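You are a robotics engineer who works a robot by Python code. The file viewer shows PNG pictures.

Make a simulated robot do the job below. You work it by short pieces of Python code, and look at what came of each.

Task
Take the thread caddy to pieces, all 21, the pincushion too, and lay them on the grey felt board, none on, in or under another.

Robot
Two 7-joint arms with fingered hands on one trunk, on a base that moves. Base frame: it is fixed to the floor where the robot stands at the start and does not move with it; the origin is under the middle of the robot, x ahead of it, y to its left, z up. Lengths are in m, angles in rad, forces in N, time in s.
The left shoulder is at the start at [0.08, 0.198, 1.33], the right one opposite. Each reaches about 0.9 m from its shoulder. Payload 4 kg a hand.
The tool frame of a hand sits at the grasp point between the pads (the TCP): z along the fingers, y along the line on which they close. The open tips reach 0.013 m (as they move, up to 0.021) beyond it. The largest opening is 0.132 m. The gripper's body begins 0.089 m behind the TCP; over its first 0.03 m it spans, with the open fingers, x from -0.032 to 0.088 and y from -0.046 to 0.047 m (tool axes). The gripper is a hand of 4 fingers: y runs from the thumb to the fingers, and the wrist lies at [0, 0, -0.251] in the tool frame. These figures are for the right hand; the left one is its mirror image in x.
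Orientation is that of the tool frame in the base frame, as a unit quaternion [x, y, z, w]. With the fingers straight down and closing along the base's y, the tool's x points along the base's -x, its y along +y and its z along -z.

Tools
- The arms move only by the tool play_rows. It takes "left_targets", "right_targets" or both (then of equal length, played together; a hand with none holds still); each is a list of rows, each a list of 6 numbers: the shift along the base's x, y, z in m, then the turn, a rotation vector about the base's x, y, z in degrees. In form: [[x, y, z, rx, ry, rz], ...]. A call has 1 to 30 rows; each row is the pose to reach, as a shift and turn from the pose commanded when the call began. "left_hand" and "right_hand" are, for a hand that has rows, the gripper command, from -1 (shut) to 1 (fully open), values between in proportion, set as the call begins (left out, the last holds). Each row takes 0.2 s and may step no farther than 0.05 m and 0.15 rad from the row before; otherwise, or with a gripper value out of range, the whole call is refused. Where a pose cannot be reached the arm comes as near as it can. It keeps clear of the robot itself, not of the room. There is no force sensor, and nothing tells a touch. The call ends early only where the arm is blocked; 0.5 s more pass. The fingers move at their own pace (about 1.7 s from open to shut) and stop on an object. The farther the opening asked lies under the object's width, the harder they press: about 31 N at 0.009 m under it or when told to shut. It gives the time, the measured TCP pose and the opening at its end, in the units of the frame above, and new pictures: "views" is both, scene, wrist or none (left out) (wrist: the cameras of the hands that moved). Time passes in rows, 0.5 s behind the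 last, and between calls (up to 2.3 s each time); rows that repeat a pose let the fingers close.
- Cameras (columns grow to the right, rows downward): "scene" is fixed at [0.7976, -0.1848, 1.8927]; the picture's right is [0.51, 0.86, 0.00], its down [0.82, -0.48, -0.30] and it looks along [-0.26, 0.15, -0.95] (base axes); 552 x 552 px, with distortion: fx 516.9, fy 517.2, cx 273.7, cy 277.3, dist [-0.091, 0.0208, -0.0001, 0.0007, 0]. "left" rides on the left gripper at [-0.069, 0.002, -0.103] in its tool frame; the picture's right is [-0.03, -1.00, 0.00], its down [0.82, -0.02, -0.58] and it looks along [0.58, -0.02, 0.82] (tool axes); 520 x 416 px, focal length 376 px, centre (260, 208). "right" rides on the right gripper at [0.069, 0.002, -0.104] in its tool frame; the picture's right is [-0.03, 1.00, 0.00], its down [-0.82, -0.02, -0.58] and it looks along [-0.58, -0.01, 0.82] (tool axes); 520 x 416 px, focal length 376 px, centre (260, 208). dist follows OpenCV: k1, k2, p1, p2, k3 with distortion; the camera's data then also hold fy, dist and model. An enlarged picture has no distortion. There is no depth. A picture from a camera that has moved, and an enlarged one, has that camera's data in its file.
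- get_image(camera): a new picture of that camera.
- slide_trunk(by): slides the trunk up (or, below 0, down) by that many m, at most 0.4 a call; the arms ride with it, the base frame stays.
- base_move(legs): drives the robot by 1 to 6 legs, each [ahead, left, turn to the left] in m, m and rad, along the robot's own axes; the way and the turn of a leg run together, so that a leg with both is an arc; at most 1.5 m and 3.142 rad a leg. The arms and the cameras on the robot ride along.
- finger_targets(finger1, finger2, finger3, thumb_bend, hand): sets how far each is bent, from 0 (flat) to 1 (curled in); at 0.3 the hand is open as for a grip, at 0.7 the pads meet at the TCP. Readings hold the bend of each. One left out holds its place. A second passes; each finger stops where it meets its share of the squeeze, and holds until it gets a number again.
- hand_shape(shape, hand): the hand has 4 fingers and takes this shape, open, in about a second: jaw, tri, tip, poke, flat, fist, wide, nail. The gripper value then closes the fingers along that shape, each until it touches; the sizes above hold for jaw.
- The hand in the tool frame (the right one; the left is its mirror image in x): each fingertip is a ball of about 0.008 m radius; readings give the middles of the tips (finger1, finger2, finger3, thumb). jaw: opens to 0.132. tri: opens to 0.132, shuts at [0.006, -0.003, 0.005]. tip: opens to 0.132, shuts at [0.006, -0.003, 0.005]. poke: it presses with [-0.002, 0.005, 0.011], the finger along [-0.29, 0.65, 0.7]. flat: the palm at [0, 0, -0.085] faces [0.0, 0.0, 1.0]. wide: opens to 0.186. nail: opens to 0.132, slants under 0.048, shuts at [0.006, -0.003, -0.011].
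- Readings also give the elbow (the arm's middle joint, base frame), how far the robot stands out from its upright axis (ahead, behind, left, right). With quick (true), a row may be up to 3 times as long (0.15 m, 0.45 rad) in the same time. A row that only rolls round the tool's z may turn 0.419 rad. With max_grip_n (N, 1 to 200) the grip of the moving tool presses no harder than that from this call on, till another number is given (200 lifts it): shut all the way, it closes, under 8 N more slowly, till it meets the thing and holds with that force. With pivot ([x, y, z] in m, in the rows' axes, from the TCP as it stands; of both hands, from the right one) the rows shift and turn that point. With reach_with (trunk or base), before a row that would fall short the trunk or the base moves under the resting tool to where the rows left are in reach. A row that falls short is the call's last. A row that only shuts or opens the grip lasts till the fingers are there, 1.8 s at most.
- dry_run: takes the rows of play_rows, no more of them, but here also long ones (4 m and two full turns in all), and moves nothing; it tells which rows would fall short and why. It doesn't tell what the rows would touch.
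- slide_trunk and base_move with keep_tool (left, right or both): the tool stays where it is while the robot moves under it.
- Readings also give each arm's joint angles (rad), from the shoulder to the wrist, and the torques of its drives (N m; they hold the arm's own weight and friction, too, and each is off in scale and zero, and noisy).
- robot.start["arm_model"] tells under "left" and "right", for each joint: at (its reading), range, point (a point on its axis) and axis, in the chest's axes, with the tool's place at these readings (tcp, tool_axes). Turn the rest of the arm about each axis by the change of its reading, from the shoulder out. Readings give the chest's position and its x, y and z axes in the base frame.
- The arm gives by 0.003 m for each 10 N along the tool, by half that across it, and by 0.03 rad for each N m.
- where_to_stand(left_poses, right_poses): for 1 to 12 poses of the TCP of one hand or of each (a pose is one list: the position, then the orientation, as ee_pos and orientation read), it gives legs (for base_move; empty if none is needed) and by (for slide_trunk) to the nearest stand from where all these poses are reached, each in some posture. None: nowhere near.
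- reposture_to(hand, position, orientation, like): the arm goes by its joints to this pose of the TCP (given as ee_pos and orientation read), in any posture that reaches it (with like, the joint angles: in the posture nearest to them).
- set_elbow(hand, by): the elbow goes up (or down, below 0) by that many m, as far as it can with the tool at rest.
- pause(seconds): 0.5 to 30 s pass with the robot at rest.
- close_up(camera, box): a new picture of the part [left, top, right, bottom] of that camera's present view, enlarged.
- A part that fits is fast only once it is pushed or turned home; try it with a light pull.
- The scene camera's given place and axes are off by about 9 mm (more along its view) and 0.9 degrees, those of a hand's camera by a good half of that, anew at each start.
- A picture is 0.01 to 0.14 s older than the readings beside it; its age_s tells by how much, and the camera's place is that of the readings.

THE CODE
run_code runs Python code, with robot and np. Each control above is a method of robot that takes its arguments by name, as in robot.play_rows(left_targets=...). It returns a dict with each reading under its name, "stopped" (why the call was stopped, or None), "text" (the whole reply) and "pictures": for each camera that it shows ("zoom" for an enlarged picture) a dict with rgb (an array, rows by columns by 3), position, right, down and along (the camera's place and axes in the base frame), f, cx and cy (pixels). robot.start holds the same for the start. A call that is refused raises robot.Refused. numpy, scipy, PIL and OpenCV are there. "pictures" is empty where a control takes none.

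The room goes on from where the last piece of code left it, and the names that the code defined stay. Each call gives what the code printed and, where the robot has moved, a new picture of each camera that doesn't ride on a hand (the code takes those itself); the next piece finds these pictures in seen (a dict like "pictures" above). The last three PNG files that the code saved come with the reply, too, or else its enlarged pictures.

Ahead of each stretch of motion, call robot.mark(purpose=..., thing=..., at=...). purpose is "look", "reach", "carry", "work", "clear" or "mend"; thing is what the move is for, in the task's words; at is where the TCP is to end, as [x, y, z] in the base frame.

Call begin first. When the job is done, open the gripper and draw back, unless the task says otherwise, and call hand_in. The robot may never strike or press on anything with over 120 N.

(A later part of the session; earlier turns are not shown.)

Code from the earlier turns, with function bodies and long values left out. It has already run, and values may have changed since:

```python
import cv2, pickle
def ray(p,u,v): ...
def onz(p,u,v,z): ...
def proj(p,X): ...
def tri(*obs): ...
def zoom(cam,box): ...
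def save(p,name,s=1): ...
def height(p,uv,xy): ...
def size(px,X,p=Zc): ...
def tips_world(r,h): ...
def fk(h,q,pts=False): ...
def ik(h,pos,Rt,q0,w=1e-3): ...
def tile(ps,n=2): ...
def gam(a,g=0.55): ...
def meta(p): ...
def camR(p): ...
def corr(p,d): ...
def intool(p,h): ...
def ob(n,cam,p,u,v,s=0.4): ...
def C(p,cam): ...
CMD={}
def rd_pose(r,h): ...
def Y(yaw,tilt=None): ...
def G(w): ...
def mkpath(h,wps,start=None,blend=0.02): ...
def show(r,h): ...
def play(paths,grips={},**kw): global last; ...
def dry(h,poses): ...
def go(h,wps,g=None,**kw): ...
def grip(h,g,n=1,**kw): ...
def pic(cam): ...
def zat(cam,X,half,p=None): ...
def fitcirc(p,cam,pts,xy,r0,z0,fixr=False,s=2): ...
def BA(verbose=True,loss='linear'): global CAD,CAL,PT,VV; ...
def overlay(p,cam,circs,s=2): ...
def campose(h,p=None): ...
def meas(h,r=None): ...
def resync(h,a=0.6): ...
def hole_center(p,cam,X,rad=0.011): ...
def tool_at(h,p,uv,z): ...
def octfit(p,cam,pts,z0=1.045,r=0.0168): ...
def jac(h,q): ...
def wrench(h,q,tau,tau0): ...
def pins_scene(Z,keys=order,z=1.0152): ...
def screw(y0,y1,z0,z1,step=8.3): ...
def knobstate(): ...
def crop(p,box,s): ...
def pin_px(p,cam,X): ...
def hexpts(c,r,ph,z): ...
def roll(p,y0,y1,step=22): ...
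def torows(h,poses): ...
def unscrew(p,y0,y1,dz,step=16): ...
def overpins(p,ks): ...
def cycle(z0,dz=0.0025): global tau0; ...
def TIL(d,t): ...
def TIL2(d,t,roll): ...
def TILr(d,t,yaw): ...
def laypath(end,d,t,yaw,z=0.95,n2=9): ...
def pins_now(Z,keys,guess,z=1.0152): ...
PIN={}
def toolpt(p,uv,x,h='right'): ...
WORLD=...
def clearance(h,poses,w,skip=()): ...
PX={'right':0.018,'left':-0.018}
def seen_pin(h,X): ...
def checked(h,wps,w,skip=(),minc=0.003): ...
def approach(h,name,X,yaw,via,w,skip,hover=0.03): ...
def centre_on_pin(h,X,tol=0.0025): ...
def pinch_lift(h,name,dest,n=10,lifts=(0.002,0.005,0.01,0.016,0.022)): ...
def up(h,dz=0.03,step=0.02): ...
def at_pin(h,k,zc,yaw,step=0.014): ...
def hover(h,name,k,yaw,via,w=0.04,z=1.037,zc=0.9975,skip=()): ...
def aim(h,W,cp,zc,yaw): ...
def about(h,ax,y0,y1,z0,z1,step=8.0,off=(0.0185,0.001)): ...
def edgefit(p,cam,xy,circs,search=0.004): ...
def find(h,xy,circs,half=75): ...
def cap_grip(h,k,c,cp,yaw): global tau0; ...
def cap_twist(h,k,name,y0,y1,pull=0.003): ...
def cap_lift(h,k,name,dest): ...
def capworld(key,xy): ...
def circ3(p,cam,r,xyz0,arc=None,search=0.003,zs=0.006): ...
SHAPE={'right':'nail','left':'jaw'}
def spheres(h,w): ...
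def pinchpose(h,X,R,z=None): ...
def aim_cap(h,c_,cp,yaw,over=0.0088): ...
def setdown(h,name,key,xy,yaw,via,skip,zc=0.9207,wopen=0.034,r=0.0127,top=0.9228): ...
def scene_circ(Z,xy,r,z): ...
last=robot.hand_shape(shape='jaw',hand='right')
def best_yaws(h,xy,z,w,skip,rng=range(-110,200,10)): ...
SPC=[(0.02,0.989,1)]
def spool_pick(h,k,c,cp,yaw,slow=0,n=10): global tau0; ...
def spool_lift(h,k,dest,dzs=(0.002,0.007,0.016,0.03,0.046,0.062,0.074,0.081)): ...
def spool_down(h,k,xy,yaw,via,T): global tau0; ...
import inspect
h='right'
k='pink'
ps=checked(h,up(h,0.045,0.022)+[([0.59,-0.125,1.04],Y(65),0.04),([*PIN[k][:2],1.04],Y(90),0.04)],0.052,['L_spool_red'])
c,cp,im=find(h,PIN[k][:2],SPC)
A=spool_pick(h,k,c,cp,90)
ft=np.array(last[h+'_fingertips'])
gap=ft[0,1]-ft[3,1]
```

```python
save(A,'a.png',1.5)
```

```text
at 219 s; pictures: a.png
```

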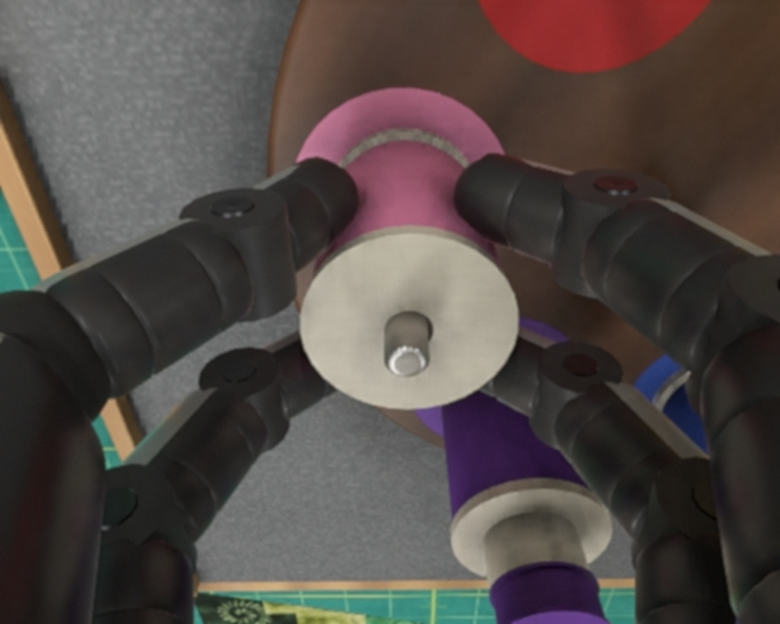

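```python
B,T=spool_lift(h,k,[0.645,-0.125,0.956])
save(B,'a.png',1.5)
```

```text
right t 220.8 pos [0.7011 0.027  1.0604] err [ 0.0008  0.0003 -0.0012] rot err [ 0.08  0.08 -0.32] w 0.0173 stopped None chest z 1.4328
   q [-0.363, 0.602, 0.66, 0.541, 2.33, 2.26, -0.447] tau [0.98, 20.27, 12.4, 6.31, 0.14, -0.03, -0.01]
   [[0.0183, 0.0183, 0.0044], [-0.0175, 0.0177, 0.0058], [-0.0186, -0.0156, 0.0051], [0.0195, -0.0148, 0.0056]]
   flange in tool [-0.0003  0.0011 -0.0101]
at 221 s; pictures: scene, a.png
```

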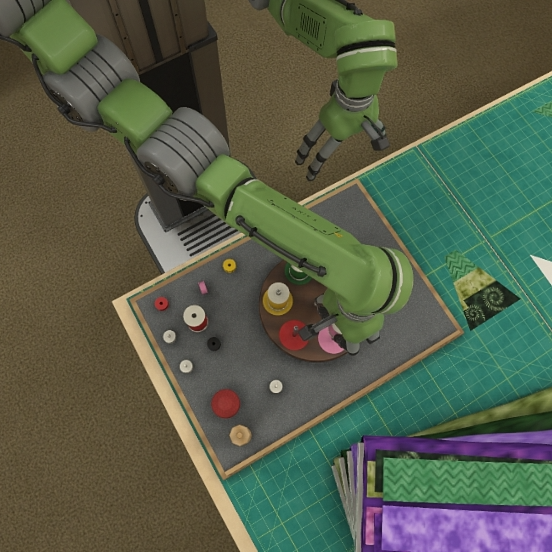

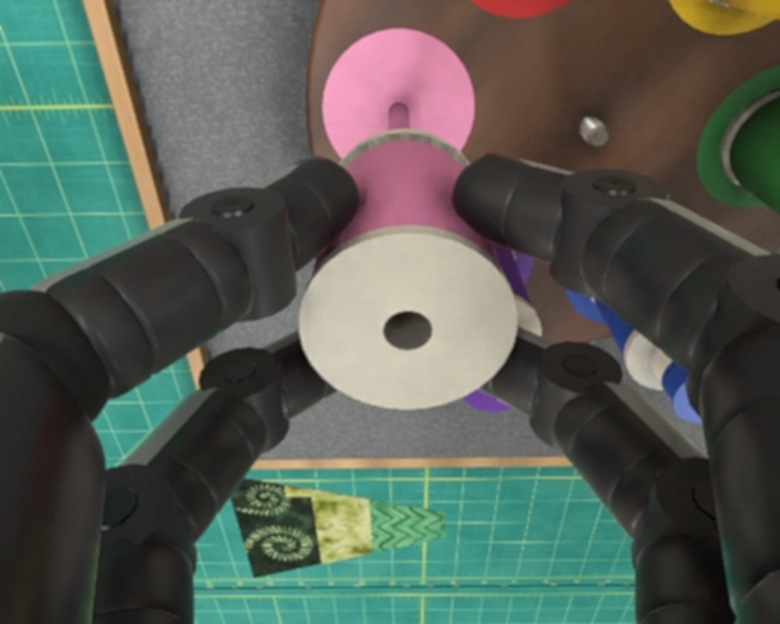

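```python
A,B=spool_down(h,k,(0.645,-0.125),90,[([0.665,-0.085,1.06],None,0.04)],T)
save(tile([A,B]),'a.png')
```

```text
open clearance (0.0266, 'L_cap_pink_pin', 0)
   rows 9 clearance (0.0283, 'base', 8)
   foot clearance (np.float64(0.031470123537511135), 'base')
right t 223.1 pos [ 0.6462 -0.1261  0.9571] err [ 0.0012 -0.0011  0.0009] rot err [ 0.08  0.08 -0.32] w 0.0173 stopped None chest z 1.4336
   q [-0.106, 0.101, 0.86, 0.759, 2.412, 2.128, -0.621] tau [0.25, 14.33, 11.84, 6.12, 0.11, 0.01, -0.04]
   [ 0.6461 -0.1255  0.957 ]
right t 224.4 pos [ 0.6461 -0.1261  0.9568] err [ 0.0011 -0.0011  0.0006] rot err [ 0.08  0.08 -0.32] w 0.046 stopped None chest z 1.4335
   q [-0.106, 0.099, 0.86, 0.759, 2.412, 2.128, -0.621] tau [0.82, 14.56, 12.2, 6.44, 0.06, -0.09, -0.1]
at 224 s; pictures: scene, a.png
```

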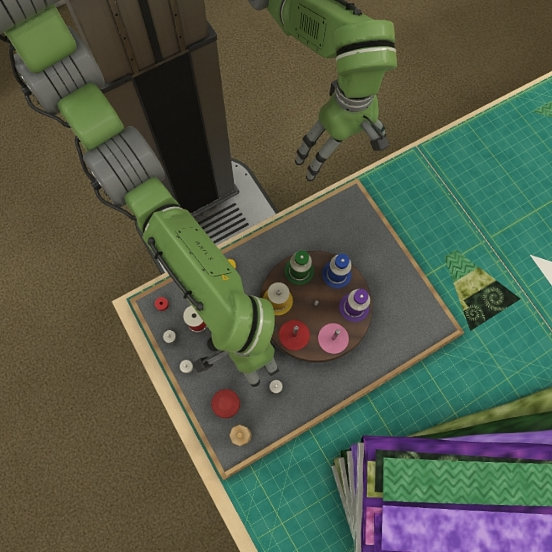

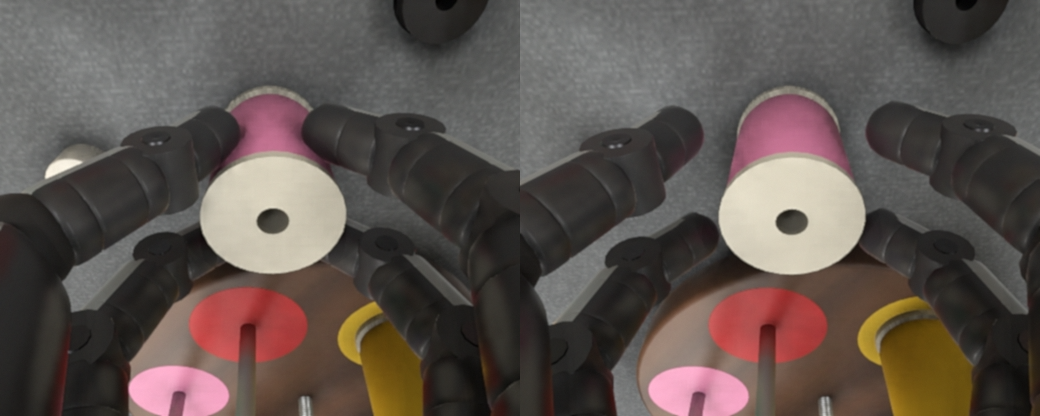

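```python
k='yellow'
robot.mark(purpose='reach',thing='yellow spool',at=[0.5828,-0.0261,0.98])
ps=checked(h,up(h,0.05,0.024)+[([0.62,-0.085,1.04],Y(86),0.04),([*PIN[k][:2],1.04],Y(82),0.04)],0.052,['L_spool_pink'])
play({h:ps})
c,cp,im=find(h,PIN[k][:2],SPC); save(tile([im,pic(h)]),'a.png')
print(clearance(h,[(np.r_[c,0.98],Y(82))],0.05,['spool_yellow','rod_yellow']))
```

```text
rows 7 clearance (0.0292, 'rod_red', 4)
right t 226.3 pos [ 0.5823 -0.0261  1.0401] err [-0.0005 -0.      0.0001] rot err [ 0.17  0.15 -0.03] w 0.046 stopped None chest z 1.4335
   q [-0.346, -0.11, 1.173, 0.874, 2.147, 2.517, -0.511] tau [0.13, 12.13, 12.42, 6.47, 0.03, 0.07, -0.09]
   found [ 0.5843 -0.0244] expected [ 0.5828 -0.0261] in tool [-0.0015 -0.0009  0.0531]
(0.0112, 'spool_green', 0)
at 226 s; pictures: scene, a.png
```

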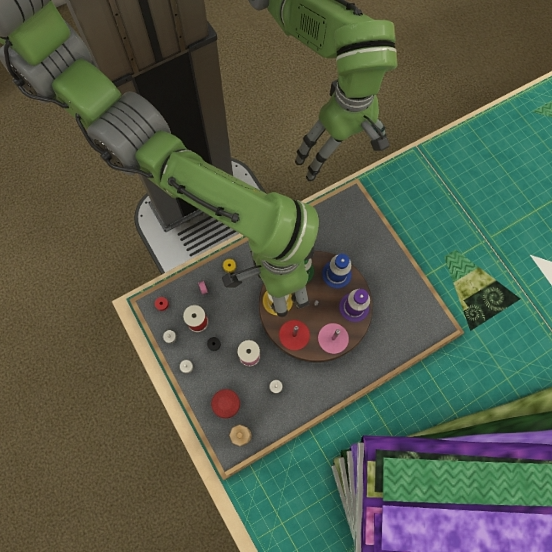

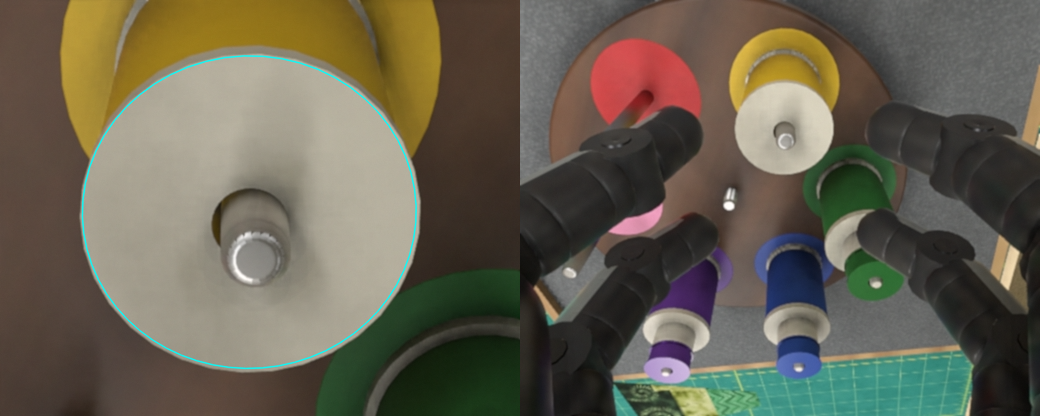

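```python
A=spool_pick(h,k,c,cp,82)
ft=np.array(last[h+'_fingertips']); gap=ft[0,1]-ft[3,1]; print(gap)
if not 0.029<gap<0.042: save(A,'a.png'); raise RuntimeError('odd grip')
B,T=spool_lift(h,k,[0.555,-0.11,0.956])
save(tile([A,B]),'a.png')
```

```text
clearance (0.0114, 'spool_green', 4) 
right t 227.6 pos [ 0.5845 -0.0247  0.9781] err [ 0.0006 -0.0002 -0.0008] rot err [ 0.1   0.24 -0.03] w 0.046 stopped None chest z 1.4335
   q [-0.349, -0.07, 0.956, 0.944, 2.292, 2.314, -0.361] tau [0.02, 13.68, 11.96, 6.36, 0.19, -0.15, -0.01]
right t 229.3 pos [ 0.5845 -0.0247  0.9782] err [ 0.0006 -0.0002 -0.0007] rot err [ 0.01  0.16 -0.03] w 0.02 stopped None chest z 1.4335
   q [-0.349, -0.07, 0.956, 0.944, 2.292, 2.314, -0.361] tau [0.46, 12.95, 12.17, 6.08, -0.02, 0.01, -0.02]
   [[0.0184, 0.0191, 0.0054], [-0.0174, 0.0171, 0.0053], [-0.0179, -0.0158, 0.0038], [0.0195, -0.0167, 0.005]]
0.0358
right t 231.4 pos [ 0.5851 -0.0236  1.059 ] err [ 0.0012  0.0009 -0.0009] rot err [ 0.17  0.15 -0.03] w 0.0182 stopped None chest z 1.4335
   q [-0.349, -0.101, 1.229, 0.843, 2.091, 2.587, -0.564] tau [1.16, 13.11, 11.7, 5.94, 0.03, 0.06, -0.16]
   [[0.0182, 0.0184, 0.0051], [-0.0178, 0.0153, 0.0048], [-0.018, -0.0155, 0.0044], [0.0195, -0.0167, 0.005]]
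   flange in tool [ 0.0017  0.0001 -0.0114]
at 231 s; pictures: scene, a.png
```

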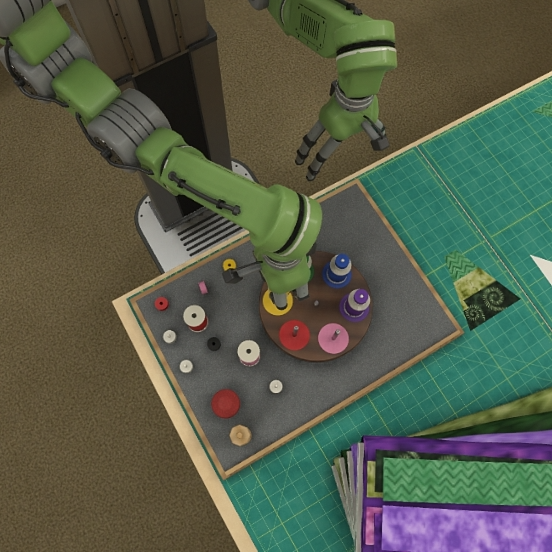

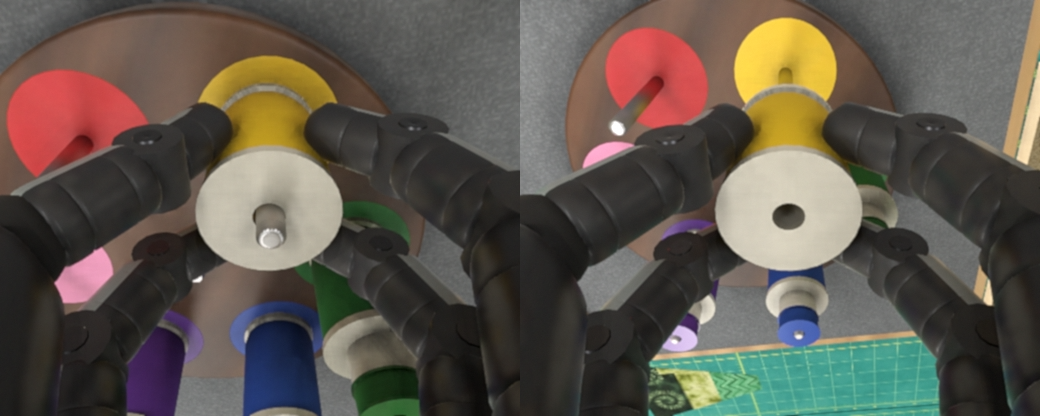

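```python
A,B=spool_down(h,k,(0.555,-0.11),72,[([0.562,-0.09,1.057],None,0.04)],T)
save(tile([A,B]),'a.png')
```

```text
open clearance (0.0101, 'L_spool_pink', 0)
   rows 8 clearance (0.0197, 'L_spool_pink', 7)
   foot clearance (np.float64(0.030880180586677398), 'L_spool_red')
right t 233.5 pos [ 0.5548 -0.1096  0.9564] err [-0.0002  0.0004  0.0015] rot err [ 0.09  0.07 -0.14] w 0.0181 stopped None chest z 1.432
   q [-0.171, -0.267, 0.974, 1.115, 2.302, 2.3, -0.351] tau [1.04, 9.63, 10.11, 4.73, 0.05, -0.07, -0.12]
   [ 0.5547 -0.1099  0.9564]
right t 234.8 pos [ 0.5565 -0.1105  0.9544] err [ 0.0015 -0.0005 -0.0005] rot err [ 0.19  0.13 -0.14] w 0.0456 stopped None chest z 1.4329
   q [-0.169, -0.267, 0.972, 1.117, 2.306, 2.297, -0.353] tau [0.51, 10.29, 11.16, 5.74, 0.02, 0.01, -0.07]
at 235 s; pictures: scene, a.png
```

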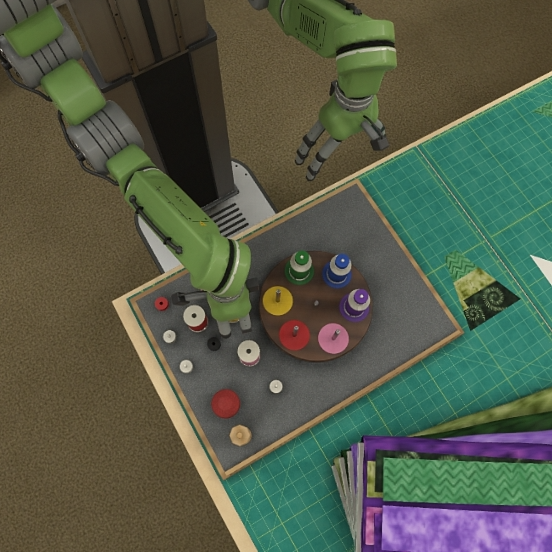

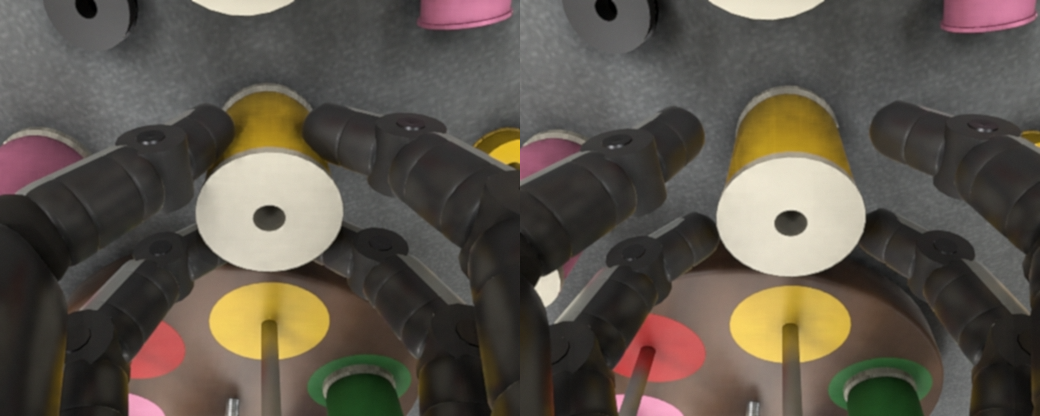

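```python
import types
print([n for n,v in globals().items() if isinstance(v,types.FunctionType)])
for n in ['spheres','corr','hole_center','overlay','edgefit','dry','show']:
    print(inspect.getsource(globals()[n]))
L=pic('left'); save(L,'a.png',1.5)
```

```text
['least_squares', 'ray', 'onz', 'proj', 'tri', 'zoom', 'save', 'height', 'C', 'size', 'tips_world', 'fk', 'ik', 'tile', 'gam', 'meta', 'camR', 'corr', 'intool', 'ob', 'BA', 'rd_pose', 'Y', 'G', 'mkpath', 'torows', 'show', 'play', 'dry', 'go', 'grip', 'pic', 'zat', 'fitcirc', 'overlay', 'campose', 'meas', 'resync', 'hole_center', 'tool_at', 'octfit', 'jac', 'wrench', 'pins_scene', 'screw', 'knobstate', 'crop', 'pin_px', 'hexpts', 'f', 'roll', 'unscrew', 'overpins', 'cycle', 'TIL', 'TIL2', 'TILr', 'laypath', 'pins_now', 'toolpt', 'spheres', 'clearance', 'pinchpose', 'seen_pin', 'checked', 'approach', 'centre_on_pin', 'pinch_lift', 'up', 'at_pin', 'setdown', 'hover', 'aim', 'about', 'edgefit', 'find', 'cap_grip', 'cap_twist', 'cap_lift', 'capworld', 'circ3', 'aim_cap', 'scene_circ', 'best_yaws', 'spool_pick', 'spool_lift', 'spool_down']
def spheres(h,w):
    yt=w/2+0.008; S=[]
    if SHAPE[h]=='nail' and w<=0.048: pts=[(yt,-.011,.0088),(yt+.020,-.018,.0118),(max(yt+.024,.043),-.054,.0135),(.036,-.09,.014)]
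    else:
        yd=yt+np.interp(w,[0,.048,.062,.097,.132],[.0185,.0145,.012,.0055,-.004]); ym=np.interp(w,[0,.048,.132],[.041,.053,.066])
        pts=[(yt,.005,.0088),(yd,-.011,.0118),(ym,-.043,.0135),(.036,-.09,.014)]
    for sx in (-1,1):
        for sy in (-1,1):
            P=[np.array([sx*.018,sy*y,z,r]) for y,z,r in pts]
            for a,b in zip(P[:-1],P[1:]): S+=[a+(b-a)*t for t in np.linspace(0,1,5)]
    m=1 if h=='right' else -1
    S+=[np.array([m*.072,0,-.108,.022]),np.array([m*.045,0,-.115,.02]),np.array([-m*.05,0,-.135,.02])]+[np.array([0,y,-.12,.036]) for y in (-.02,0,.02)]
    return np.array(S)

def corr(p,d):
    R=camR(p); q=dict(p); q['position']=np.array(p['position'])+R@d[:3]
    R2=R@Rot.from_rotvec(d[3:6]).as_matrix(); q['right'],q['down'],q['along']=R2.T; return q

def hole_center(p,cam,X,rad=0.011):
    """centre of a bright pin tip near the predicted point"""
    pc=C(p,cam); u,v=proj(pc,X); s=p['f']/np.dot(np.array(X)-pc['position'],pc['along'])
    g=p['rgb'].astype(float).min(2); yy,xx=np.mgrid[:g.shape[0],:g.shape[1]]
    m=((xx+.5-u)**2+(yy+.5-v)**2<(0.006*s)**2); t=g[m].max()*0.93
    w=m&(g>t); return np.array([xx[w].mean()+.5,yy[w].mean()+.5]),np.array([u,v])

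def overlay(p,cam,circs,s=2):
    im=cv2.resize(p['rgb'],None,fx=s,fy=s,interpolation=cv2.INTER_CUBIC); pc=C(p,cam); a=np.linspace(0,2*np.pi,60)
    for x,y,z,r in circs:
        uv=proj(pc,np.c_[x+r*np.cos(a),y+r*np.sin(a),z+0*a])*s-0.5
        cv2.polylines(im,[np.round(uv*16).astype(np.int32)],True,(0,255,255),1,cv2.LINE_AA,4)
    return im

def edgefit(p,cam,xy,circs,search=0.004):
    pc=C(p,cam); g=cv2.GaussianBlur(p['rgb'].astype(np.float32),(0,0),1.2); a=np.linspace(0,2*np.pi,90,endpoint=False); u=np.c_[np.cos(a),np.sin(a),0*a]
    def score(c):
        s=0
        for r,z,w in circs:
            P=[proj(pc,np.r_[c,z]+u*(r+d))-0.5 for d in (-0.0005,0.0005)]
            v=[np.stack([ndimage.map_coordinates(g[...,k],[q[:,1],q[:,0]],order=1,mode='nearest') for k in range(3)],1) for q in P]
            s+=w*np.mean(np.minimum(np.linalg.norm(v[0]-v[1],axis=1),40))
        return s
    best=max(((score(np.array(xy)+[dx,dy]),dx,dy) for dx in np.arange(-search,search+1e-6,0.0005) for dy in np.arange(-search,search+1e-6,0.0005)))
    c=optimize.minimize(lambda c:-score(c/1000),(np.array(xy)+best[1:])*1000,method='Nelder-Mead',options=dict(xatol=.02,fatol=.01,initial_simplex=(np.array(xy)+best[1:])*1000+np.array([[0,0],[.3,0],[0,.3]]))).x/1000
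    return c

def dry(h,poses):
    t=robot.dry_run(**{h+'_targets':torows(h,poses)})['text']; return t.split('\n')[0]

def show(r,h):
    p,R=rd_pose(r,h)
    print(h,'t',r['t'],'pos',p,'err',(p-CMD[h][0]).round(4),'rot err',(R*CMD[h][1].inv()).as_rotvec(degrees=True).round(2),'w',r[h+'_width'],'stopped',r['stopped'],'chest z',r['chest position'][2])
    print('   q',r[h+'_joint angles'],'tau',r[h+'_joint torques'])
at 235 s; pictures: a.png
```

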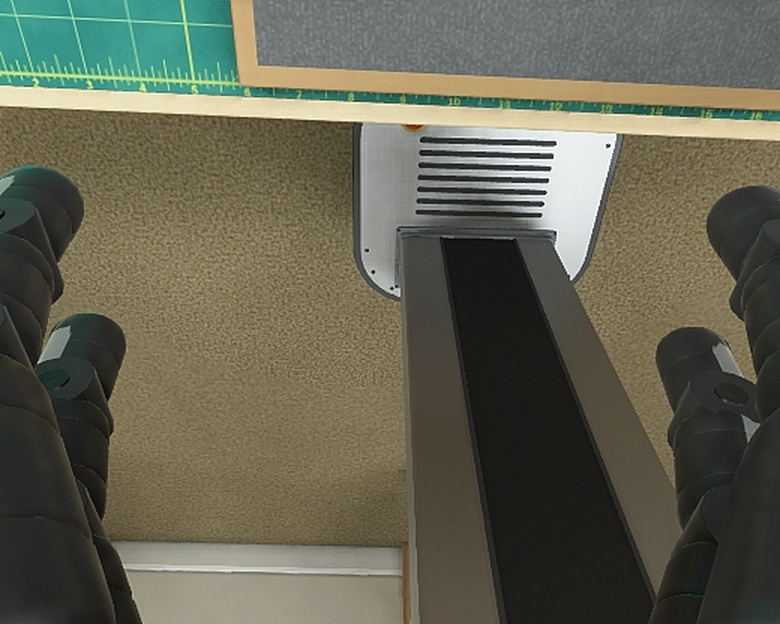

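```python
h='left'
DEST={'bob_green':(0.485,0.216),'bob_blue':(0.601,0.216),'bob_purple':(0.717,0.216),'cap_purple':(0.659,0.216),'cap_blue':(0.543,0.216),'cap_green':(0.49,0.15)}
for k in ('green','blue','purple'):
    print(k,'bob',[(y,clearance(h,[(pinchpose(h,[*PIN[k][:2],1.007],Y(y)),Y(y))],0.046,['bob_'+k,'peg_'+k,'pin_'+k,'spool_'+k])[0]) for y in range(-30,190,15)])
SHAPE[h]='nail'
W0=dict(WORLD)
for k in ('green','blue','purple'): del WORLD['bob_'+k]
for k in ('green','blue','purple'):
    print(k,'cap',[(y,clearance(h,[(pinchpose(h,[*PIN[k][:2],0.998],Y(y)),Y(y))],0.031,['bob_'+k,'peg_'+k,'pin_'+k,'spool_'+k])[0]) for y in range(-30,190,15)])
for kk,xy in DEST.items(): WORLD['L_'+kk]=(*xy,0.0127,0.9228 if 'bob' in kk else 0.9245)
for kk,xy in DEST.items():
    SHAPE[h]='nail' if 'cap' in kk else 'jaw'
    print(kk,[(y,clearance(h,[(pinchpose(h,[*xy,0.921],Y(y)),Y(y))],0.04,['L_'+kk])[0]) for y in range(0,150,15)])
SHAPE[h]='jaw'; WORLD.clear(); WORLD.update(W0)
for nm,X in [('g',[*PIN['green'][:2],1.04]),('b',[*PIN['blue'][:2],1.04]),('p',[*PIN['purple'][:2],1.04])]+[(kk,[*xy,0.921]) for kk,xy in DEST.items()]:
    R=Y(90); print(nm,robot.dry_run(left_targets=torows(h,[(pinchpose(h,X,R),R)]))['text'].split('\n')[0][:200])
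```

```text
green bob [(-30, 0.0067), (-15, 0.0123), (0, 0.0221), (15, 0.0215), (30, 0.0207), (45, 0.0184), (60, 0.012), (75, 0.0125), (90, 0.0189), (105, 0.0247), (120, 0.0144), (135, 0.0075), (150, 0.0067), (165, 0.0039), (180, -0.0026)]
blue bob [(-30, 0.0067), (-15, 0.0039), (0, -0.0026), (15, -0.0007), (30, 0.0092), (45, 0.0191), (60, 0.0144), (75, 0.0075), (90, 0.0013), (105, -0.0032), (120, -0.0026), (135, -0.0007), (150, 0.0067), (165, 0.0123), (180, 0.0214)]
purple bob [(-30, 0.0092), (-15, 0.0191), (0, 0.0214), (15, 0.0118), (30, 0.0014), (45, -0.0031), (60, 0.0016), (75, 0.0075), (90, 0.0067), (105, 0.0124), (120, 0.0221), (135, 0.0211), (150, 0.0136), (165, 0.0112), (180, 0.0159)]
green cap [(-30, 0.0066), (-15, 0.0111), (0, 0.0187), (15, 0.0162), (30, 0.0153), (45, 0.0121), (60, 0.0026), (75, 0.0058), (90, 0.0171), (105, 0.0209), (120, 0.0126), (135, 0.0074), (150, 0.0066), (165, 0.002), (180, -0.0058)]
blue cap [(-30, 0.0066), (-15, 0.0033), (0, -0.0058), (15, -0.0026), (30, 0.0059), (45, 0.0117), (60, 0.0126), (75, 0.007), (90, -0.0001), (105, -0.0063), (120, -0.0057), (135, -0.0026), (150, 0.006), (165, 0.0111), (180, 0.0137)]
purple cap [(-30, 0.006), (-15, 0.0118), (0, 0.0137), (15, 0.007), (30, -0.0001), (45, -0.0062), (60, 0.0004), (75, 0.0056), (90, 0.0066), (105, 0.0111), (120, 0.0187), (135, 0.0196), (150, 0.0085), (165, 0.0018), (180, 0.0086)]
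bob_green [(0, -0.003), (15, -0.0063), (30, -0.0063), (45, -0.0063), (60, -0.0063), (75, -0.0027), (90, -0.0007), (105, 0.0019), (120, -0.0046), (135, -0.009)]
bob_blue [(0, -0.0013), (15, -0.0005), (30, -0.0077), (45, -0.009), (60, -0.0046), (75, 0.0019), (90, -0.0007), (105, 0.0019), (120, -0.0046), (135, -0.009)]
bob_purple [(0, -0.0024), (15, -0.0018), (30, -0.0077), (45, -0.009), (60, -0.0046), (75, 0.0019), (90, -0.0007), (105, 0.0019), (120, 0.0091), (135, 0.0036)]
cap_purple [(0, -0.0044), (15, -0.0043), (30, -0.0075), (45, -0.0096), (60, -0.0081), (75, -0.005), (90, -0.0069), (105, -0.005), (120, -0.0081), (135, -0.0096)]
cap_blue [(0, -0.0043), (15, -0.0041), (30, -0.0075), (45, -0.0096), (60, -0.0081), (75, -0.005), (90, -0.0069), (105, -0.005), (120, -0.0081), (135, -0.0096)]
cap_green [(0, -0.0039), (15, -0.0037), (30, -0.0053), (45, -0.0053), (60, -0.005), (75, -0.0038), (90, -0.0023), (105, -0.0021), (120, -0.0001), (135, 0.0056)]
g every row is in reach
b every row is in reach
p every row is in reach
bob_green every row is in reach
bob_blue every row is in reach
bob_purple every row is in reach
cap_purple every row is in reach
cap_blue every row is in reach
cap_green every row is in reach
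at 235 s; pictures: scene
```

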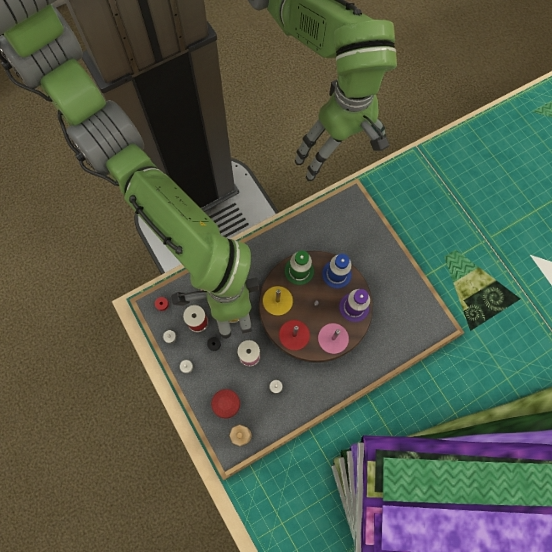

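```python
h='left'
def sph(shape,w):
    s=SHAPE[h]; SHAPE[h]=shape; S=spheres(h,w); SHAPE[h]=s; return S
SS={'bob':(sph('jaw',0.040),np.array([-0.018,0,0.005]),0.9205,0.0127,0.9228),'cap':(sph('nail',0.034),np.array([-0.018,0,-0.011]),0.9212,0.0122,0.9245),'spool':(sph('jaw',0.05),np.zeros(3),0.955,0.02,0.967)}
def clr(kind,x,y,yaw,obs):
    S,off,z,r,top=SS[kind]; a=np.radians(yaw); c_,s_=np.cos(a),np.sin(a); q=S[:,:3]-off
    X=np.c_[x+(-q[:,0])*c_-q[:,1]*s_,y+(-q[:,0])*s_+q[:,1]*c_,z-q[:,2]]
    O=np.array(obs); dr=np.hypot(X[:,None,0]-O[:,0],X[:,None,1]-O[:,1])-O[:,2]; dz=X[:,None,2]-O[:,3]
    d=(np.where((dr>0)&(dz>0),np.hypot(dr,dz),np.maximum(dr,dz))-S[:,3:4]).min()
    fr=lambda X:np.minimum(np.minimum(X[:,0]-(0.4346+(X[:,1]+0.2634)*0.018),(0.8035+(X[:,1]+0.2634)*0.018)-X[:,0]),(0.2557-(X[:,0]-0.444)*0.018)-X[:,1])
    d2=fr(X); dz=X[:,2]-0.9185; d=min(d,(np.where((d2>0)&(dz>0),np.hypot(d2,dz),np.maximum(d2,dz))-S[:,3]).min())
    own=min((np.hypot(x-O[:,0],y-O[:,1])-O[:,2]-r).min(),fr(np.array([[x,y]]))[0]-r)
    return d,own
SEQ=[('bob','green',25),('bob','blue',45),('bob','purple',0),('cap','purple',-5),('cap','blue',52),('cap','green',20),('spool','green',0),('spool','blue',30),('spool','purple',60)]
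def ev(V,verbose=False):
    obs0=[v for n,v in WORLD.items() if not n.startswith(('bob_','peg_','pin_','spool_'))]; placed=[]; cost=0; gone=set()
    for i,((kind,k,y0),(x,y,yaw)) in enumerate(zip(SEQ,V)):
        gone|={'bob':{'bob_'+k},'cap':{'peg_'+k,'pin_'+k},'spool':{'spool_'+k}}[kind]
        obs=obs0+[v for n,v in WORLD.items() if n.startswith(('bob_','peg_','pin_','spool_')) and n not in gone]+[(*PIN[q][:2],0.004,1.002) for q in ('green','blue','purple')]+placed
        d,own=clr(kind,x,y,yaw,obs)
        nxt=SEQ[min(i+1,8)]
        cost+=300*max(0,0.011-d)+200*max(0,0.02-own)+50*max(0,np.hypot(x-0.166,y-0.219)-0.555)+np.hypot(x-PIN[k][0],y-PIN[k][1])+np.hypot(x-PIN[nxt[1]][0],y-PIN[nxt[1]][1])+0.0012*(abs(yaw-y0)+abs(yaw-nxt[2]))+0.1*max(0,-25-yaw)
        if verbose: print(kind,k,round(x,3),round(y,3),round(yaw),'hand',round(d,4),'own',round(own,4))
        placed.append((x,y,SS[kind][3],SS[kind][4]))
        if kind=='cap': placed.append((x,y,0.003,0.938))
    return cost
import time
rng=np.random.default_rng(0); res=[]; t0=time.time()
while time.time()-t0<50:
    V=np.c_[rng.uniform(0.47,0.72,9),rng.uniform(0.12,0.22,9),rng.uniform(0,100,9)]; cv=ev(V)
    for it in range(5000):
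        Tm=0.3*(1-it/5000)**3+0.002; U=V.copy(); i=rng.integers(9); u=rng.random()
        if u<0.15: U[i]=[rng.uniform(0.46,0.73),rng.uniform(-0.02,0.235),rng.uniform(-20,130)]
        elif u<0.22: j=rng.integers(9); U[[i,j]]=U[[j,i]]
        else: U[i]+=rng.normal(0,1,3)*[0.008,0.008,12]*rng.choice([0.3,1])
        cu=ev(U)
        if cu<cv or rng.random()<np.exp((cv-cu)/Tm): V,cv=U,cu
    res.append((cv,V)); print(round(cv,3),round(time.time()-t0))
res.sort(key=lambda r:r[0]); ev(res[0][1],True)
```

```text
5.161 7
4.689 13
6.018 19
4.431 25
4.102 31
4.468 38
3.971 45
7.262 52
bob green 0.55 0.174 -16 hand 0.0126 own 0.0386
bob blue 0.714 0.215 61 hand 0.011 own 0.0227
bob purple 0.507 0.192 -3 hand 0.0136 own 0.0203
cap purple 0.719 0.168 52 hand 0.0109 own 0.0227
cap blue 0.649 0.207 66 hand 0.0115 own 0.0328
cap green 0.497 0.085 -2 hand 0.0095 own 0.0181
spool green 0.51 0.139 29 hand 0.0112 own 0.0205
spool blue 0.482 -0.009 168 hand 0.0115 own 0.0212
spool purple 0.602 0.185 62 hand 0.0114 own 0.0202
at 235 s; pictures: none, as the robot has not moved
```

```python
seeds=[[(0.50,0.09,10),(0.55,0.2,20),(0.715,0.21,30),(0.715,0.16,50),(0.65,0.205,65),(0.505,0.185,0),(0.48,0.02,0),(0.53,0.14,30),(0.60,0.19,60)],
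[(0.50,0.10,10),(0.60,0.205,45),(0.715,0.21,30),(0.715,0.16,50),(0.545,0.19,0),(0.505,0.16,0),(0.48,0.03,0),(0.5,0.21,30),(0.655,0.19,60)],
[(0.515,0.125,10),(0.58,0.21,45),(0.66,0.21,45),(0.715,0.18,30),(0.51,0.19,0),(0.495,0.07,0),(0.48,-0.01,0),(0.56,0.16,30),(0.70,0.15,60)]]
res2=[]
for sd in seeds*2+[res[0][1]]:
    V=np.array(sd,float); cv=ev(V)
    for it in range(5000):
        Tm=0.05*(1-it/5000)**3+0.001; U=V.copy(); i=rng.integers(9); u=rng.random()
        if u<0.1: U[i]=[rng.uniform(0.46,0.73),rng.uniform(-0.02,0.235),rng.uniform(-20,100)]
        elif u<0.15: j=rng.integers(9); U[[i,j]]=U[[j,i]]
        else: U[i]+=rng.normal(0,1,3)*[0.008,0.008,12]*rng.choice([0.2,1])
        cu=ev(U)
        if cu<cv or rng.random()<np.exp((cv-cu)/Tm): V,cv=U,cu
    res2.append((cv,V)); print(round(cv,3))
res2.sort(key=lambda r:r[0]); ev(res2[0][1],True); print(); ev(res2[1][1],True)
```

```text
2.929
3.61
2.814
3.407
3.498
6.202
3.799
bob green 0.497 0.093 -2 hand 0.0108 own 0.02
bob blue 0.717 0.21 54 hand 0.0115 own 0.0277
bob purple 0.72 0.165 55 hand 0.0111 own 0.0201
cap purple 0.627 0.213 68 hand 0.0114 own 0.0274
cap blue 0.538 0.218 70 hand 0.0116 own 0.0239
cap green 0.507 0.17 4 hand 0.0111 own 0.0327
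spool green 0.481 -0.002 5 hand 0.0179 own 0.0202
spool blue 0.563 0.172 26 hand 0.0113 own 0.0201
spool purple 0.668 0.177 60 hand 0.0126 own 0.0207

bob green 0.496 0.092 -1 hand 0.0107 own 0.0202
bob blue 0.557 0.21 48 hand 0.0117 own 0.031
bob purple 0.714 0.214 59 hand 0.0112 own 0.0242
cap purple 0.718 0.169 53 hand 0.0113 own 0.0207
cap blue 0.648 0.21 62 hand 0.0112 own 0.0293
cap green 0.526 0.177 8 hand 0.0121 own 0.0202
spool green 0.48 0.0 20 hand 0.0197 own 0.0203
spool blue 0.485 0.143 39 hand 0.0185 own 0.0203
spool purple 0.603 0.184 65 hand 0.0115 own 0.02
at 235 s; pictures: none, as the robot has not moved
```

```python
PL={('bob','green'):(0.496,0.092,0),('bob','blue'):(0.557,0.21,48),('bob','purple'):(0.714,0.214,59),('cap','purple'):(0.718,0.169,53),('cap','blue'):(0.648,0.21,62),('cap','green'):(0.526,0.177,8),('spool','green'):(0.48,0.0,20),('spool','blue'):(0.485,0.143,39),('spool','purple'):(0.603,0.184,65)}
h='right'
robot.mark(purpose='clear',thing='yellow spool',at=[0.54,-0.19,1.06])
ps=checked(h,up(h,0.055,0.024)+[([0.54,-0.19,1.06],None,0.04)],0.05,['L_spool_yellow']); play({h:ps})
h='left'; k='green'
R=Y(8); tp=pinchpose(h,[*PIN[k][:2],1.007],R); robot.mark(purpose='reach',thing='green bobbin',at=[float(v) for v in tp])
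ps=checked(h,[([tp[0]-0.01,tp[1]+0.02,1.058],R,0.032),([tp[0],tp[1],1.047],R,0.016)],0.1); play({h:ps},{h:G(0.04)})
print(last[h+'_fingertips'])
L=pic(h); save(overlay(L,h,[(*PIN[q][:2],1.013,0.0126) for q in ('green','blue','purple')]+[(*PIN[q][:2],0.989,0.02) for q in ('green','blue','purple')]+[(0.6255,0.0338,0.933,0.1085)],2),'a.png')
```

```text
rows 6 clearance (0.0135, 'L_spool_pink', 0)
right t 236.5 pos [ 0.539  -0.1909  1.0595] err [-0.001  -0.0009 -0.0005] rot err [ 0.28  0.2  -0.14] w 0.0456 stopped None chest z 1.4329
   q [0.037, -0.49, 1.48, 0.99, 2.066, 2.62, -0.799] tau [0.23, 9.15, 12.16, 5.87, 0.03, -0.02, 0.0]
   rows 8 clearance (0.0362, 'rod_yellow', 7)
left t 239.2 pos [0.533  0.0383 1.0445] err [-0.0013 -0.0004 -0.0025] rot err [-0.02  0.23  0.02] w 0.0394 stopped None chest z 1.4319
   q [-0.452, -0.291, 1.306, 0.955, 2.089, 2.588, -2.03] tau [0.05, 10.72, 12.45, 5.8, 0.02, -0.06, 0.01]
[[-0.0175, 0.0273, 0.0054], [0.0185, 0.0281, 0.0052], [0.0177, -0.028, 0.005], [-0.0189, -0.0275, 0.0051]]
at 239 s; pictures: scene, a.png
```

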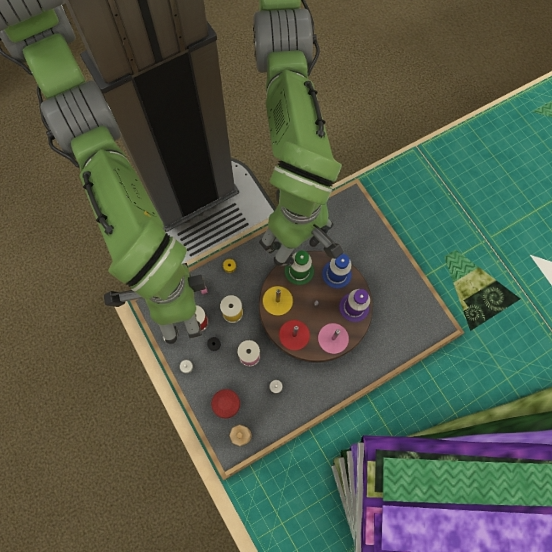

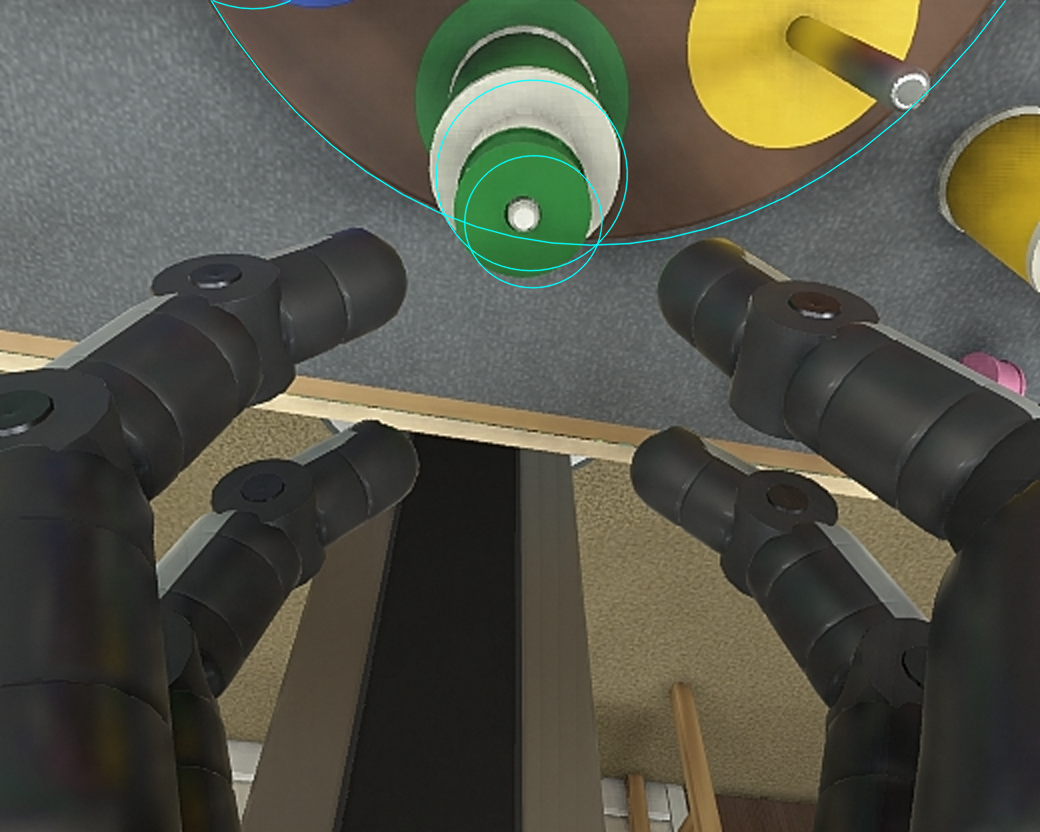

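```python
def tipover(p,h,s=2):
    im=cv2.resize(p['rgb'],None,fx=s,fy=s,interpolation=cv2.INTER_CUBIC); pc=C(p,h); cp,cR=campose(h,p)
    for t in last[h+'_fingertips']:
        X=cp+cR.apply(t); d=X-pc['position']; d/=np.linalg.norm(d); e1=np.cross(d,[0,0,1]); e1/=np.linalg.norm(e1); e2=np.cross(d,e1); a=np.linspace(0,2*np.pi,60)
        uv=proj(pc,X+0.008*(np.cos(a)[:,None]*e1+np.sin(a)[:,None]*e2))*s-0.5
        cv2.polylines(im,[np.round(uv*16).astype(np.int32)],True,(0,255,255),1,cv2.LINE_AA,4)
    return im
Z1=zoom(h,[120,90,400,314]); save(tipover(Z1,h),'a.png')
Z=zat(h,[*PIN[k][:2],1.0],75); cp,cR=campose(h,Z); print('cam tcp',cp,'meas',meas(h)[0],'cmd',CMD[h][0])
cb=circ3(Z,h,0.0126,[*PIN[k][:2],1.013],search=0.0045); cf=circ3(Z,h,0.02,[*PIN[k][:2],0.989],search=0.0045)
print('bobbin top',cb,'flange',cf)
W,T,p,z=seen_pin(h,PIN[k]); print('pin',W,T)
save(overlay(Z,h,[(*cb,0.0126),(*cf,0.02)],2),'b.png')
```

```text
cam tcp [0.534  0.039  1.0447] meas [0.5335 0.0387 1.0446] cmd [0.5343 0.0387 1.047 ]
bobbin top [0.5547 0.0436 1.0147] flange [0.5536 0.0429 0.9883]
pin [0.5554 0.0436 1.0152] [-0.0221  0.0016  0.0294]
at 239 s; pictures: a.png, b.png
```

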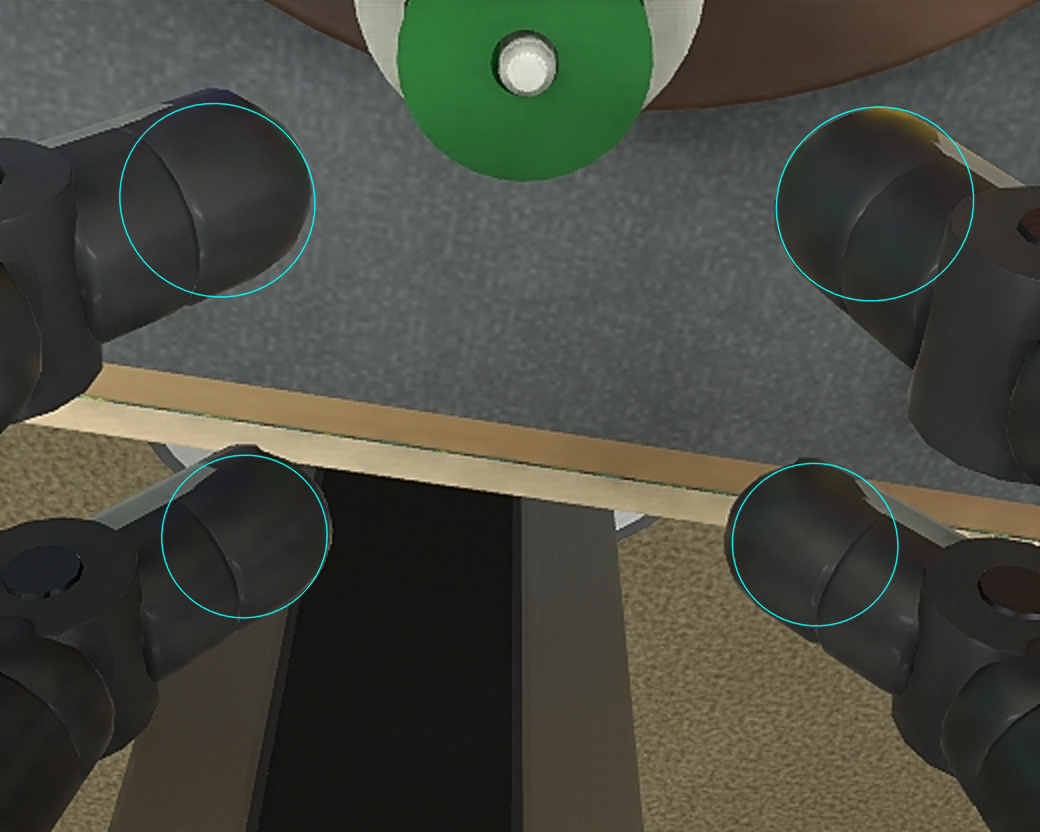

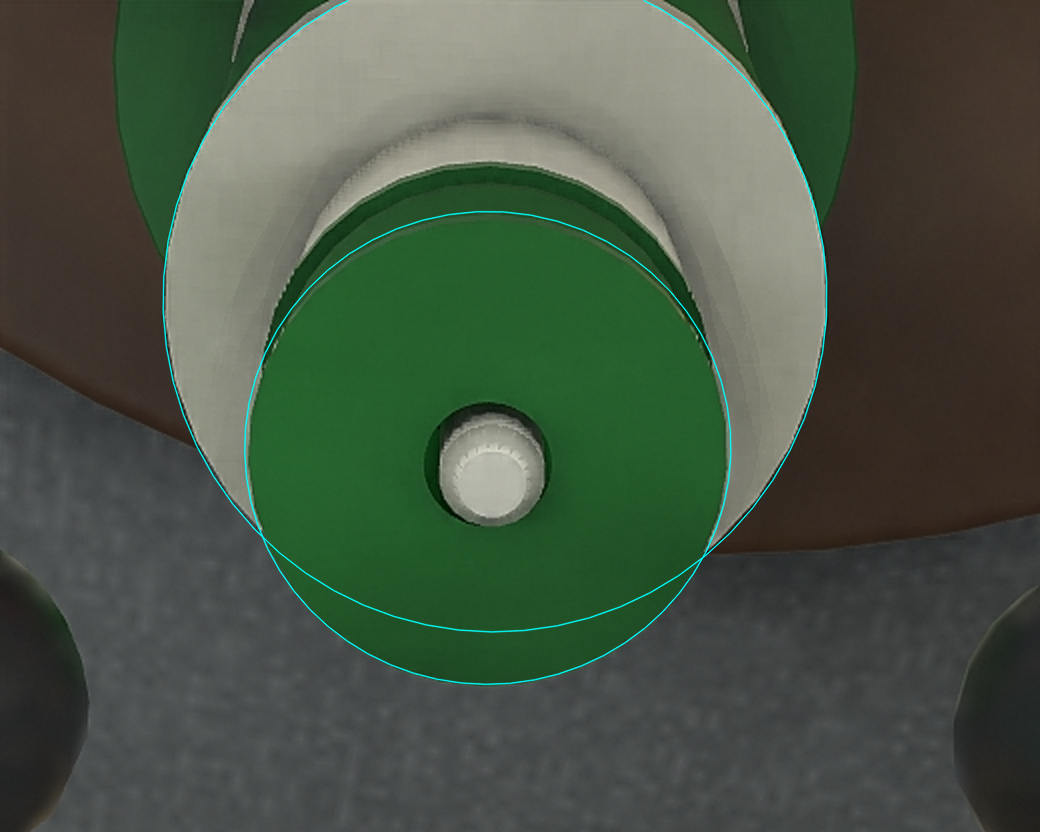

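```python
def bob_down(h,k,cb,cp,yaw,zc=1.0070):
    tp=aim(h,cb,cp,zc,yaw)
    ps=checked(h,[(tp+[0,0,0.009],Y(yaw),0.016),(tp,Y(yaw),0.009)],0.042,['bob_'+k,'peg_'+k,'pin_'+k,'spool_'+k],minc=0.003)
    play({h:ps}); Z=zat(h,[*cb[:2],1.008],75); cp,cR=campose(h,Z)
    c2=circ3(Z,h,0.0126,[*cb[:2],1.013],search=0.003,zs=0.004); T=cR.inv().apply(c2-cp); print('   meas',meas(h)[0],'bobbin top',c2,'in tool',T)
    return c2,T,overlay(Z,h,[(*c2,0.0126)],1)
c2,T,im=bob_down(h,k,np.array([0.5544,0.0434,1.013]),cp,8)
save(tile([im,pic(h)]),'a.png')
```

```text
rows 4 clearance (0.026, 'rod_yellow', 3)
left t 240.4 pos [0.5376 0.0396 1.0132] err [ 0.0007 -0.0009 -0.0012] rot err [-0.02  0.23  0.02] w 0.0394 stopped None chest z 1.4319
   q [-0.445, -0.258, 1.175, 1.002, 2.173, 2.482, -1.955] tau [0.45, 10.54, 12.1, 6.51, 0.09, -0.05, 0.07]
   meas [0.5377 0.0403 1.0135] bobbin top [0.5542 0.0437 1.014 ] in tool [-0.0166  0.0003 -0.0002]
at 240 s; pictures: scene, a.png
```

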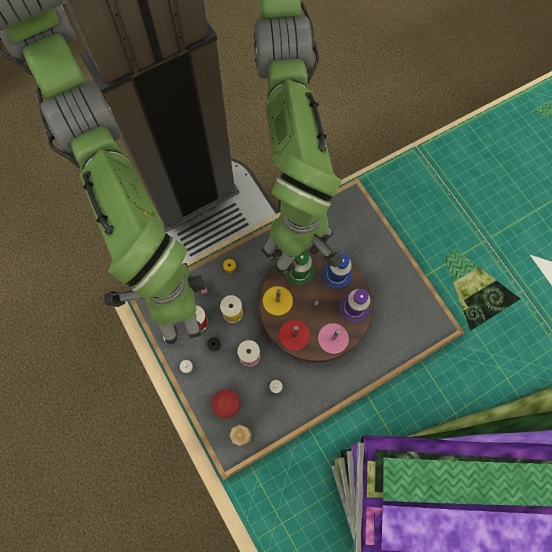

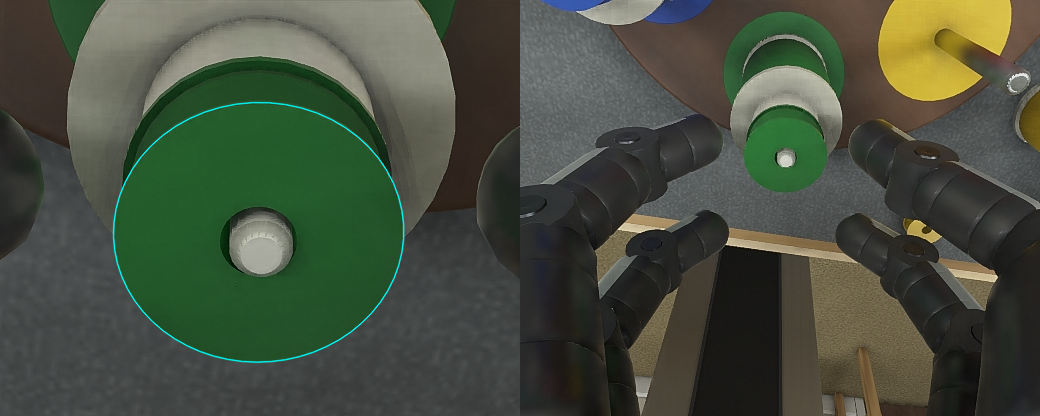

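```python
def bob_lift(h,k,T,dest,dz=None):
    p,R=CMD[h]; e=R.apply([T[0]-PX[h]*1.01,T[1],0]); e[2]=(1.0072+0.005-meas(h)[0][2]) if dz is None else dz
    e=np.clip(e,-0.003,0.003); print('   trim',e)
    r=play({h:[(p+e,R)]*3},{h:-1},max_grip_n=6); ft=np.array(r[h+'_fingertips']); gap=ft[0,1]-ft[3,1]; print('  ',ft.tolist(),'gap',gap,meas(h)[0]); A=pic(h)
    if not 0.033<gap<0.044: save(A,'a.png'); raise RuntimeError('odd grip')
    robot.mark(purpose='carry',thing=k+' bobbin',at=[float(v) for v in dest])
    p,R=CMD[h]; r=play({h:[(p+[0,0,z],R) for z in (0.002,0.008,0.016,0.022)]}); ft=np.array(r[h+'_fingertips']); print('   gap',ft[0,1]-ft[3,1])
    del WORLD['bob_'+k]; return A,pic(h)
A,B=bob_lift(h,k,T,[*PL['bob',k][:2],0.9255]); save(tile([A,B]),'a.png')
```

```text
trim [-0.0016  0.0001 -0.0013]
left t 241.4 pos [0.5358 0.0394 1.0116] err [ 0.0005 -0.0012 -0.0015] rot err [-0.02  0.23  0.02] w 0.0185 stopped None chest z 1.4319
   q [-0.447, -0.267, 1.173, 1.011, 2.175, 2.478, -1.951] tau [0.12, 9.73, 11.7, 6.07, 0.05, -0.05, 0.06]
   [[-0.0175, 0.0187, 0.0064], [0.0172, 0.0158, 0.0048], [0.0182, -0.0166, 0.0047], [-0.0187, -0.0196, 0.0063]] gap 0.0383 [0.5358 0.0398 1.0122]
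left t 242.5 pos [0.5359 0.0387 1.0349] err [ 0.0006 -0.0019 -0.0002] rot err [-0.12  0.11  0.02] w 0.0139 stopped None chest z 1.4319
   q [-0.447, -0.281, 1.257, 0.977, 2.121, 2.55, -2.005] tau [-0.06, 9.62, 12.3, 5.82, -0.03, -0.01, 0.02]
   gap 0.036
at 243 s; pictures: scene, a.png
```

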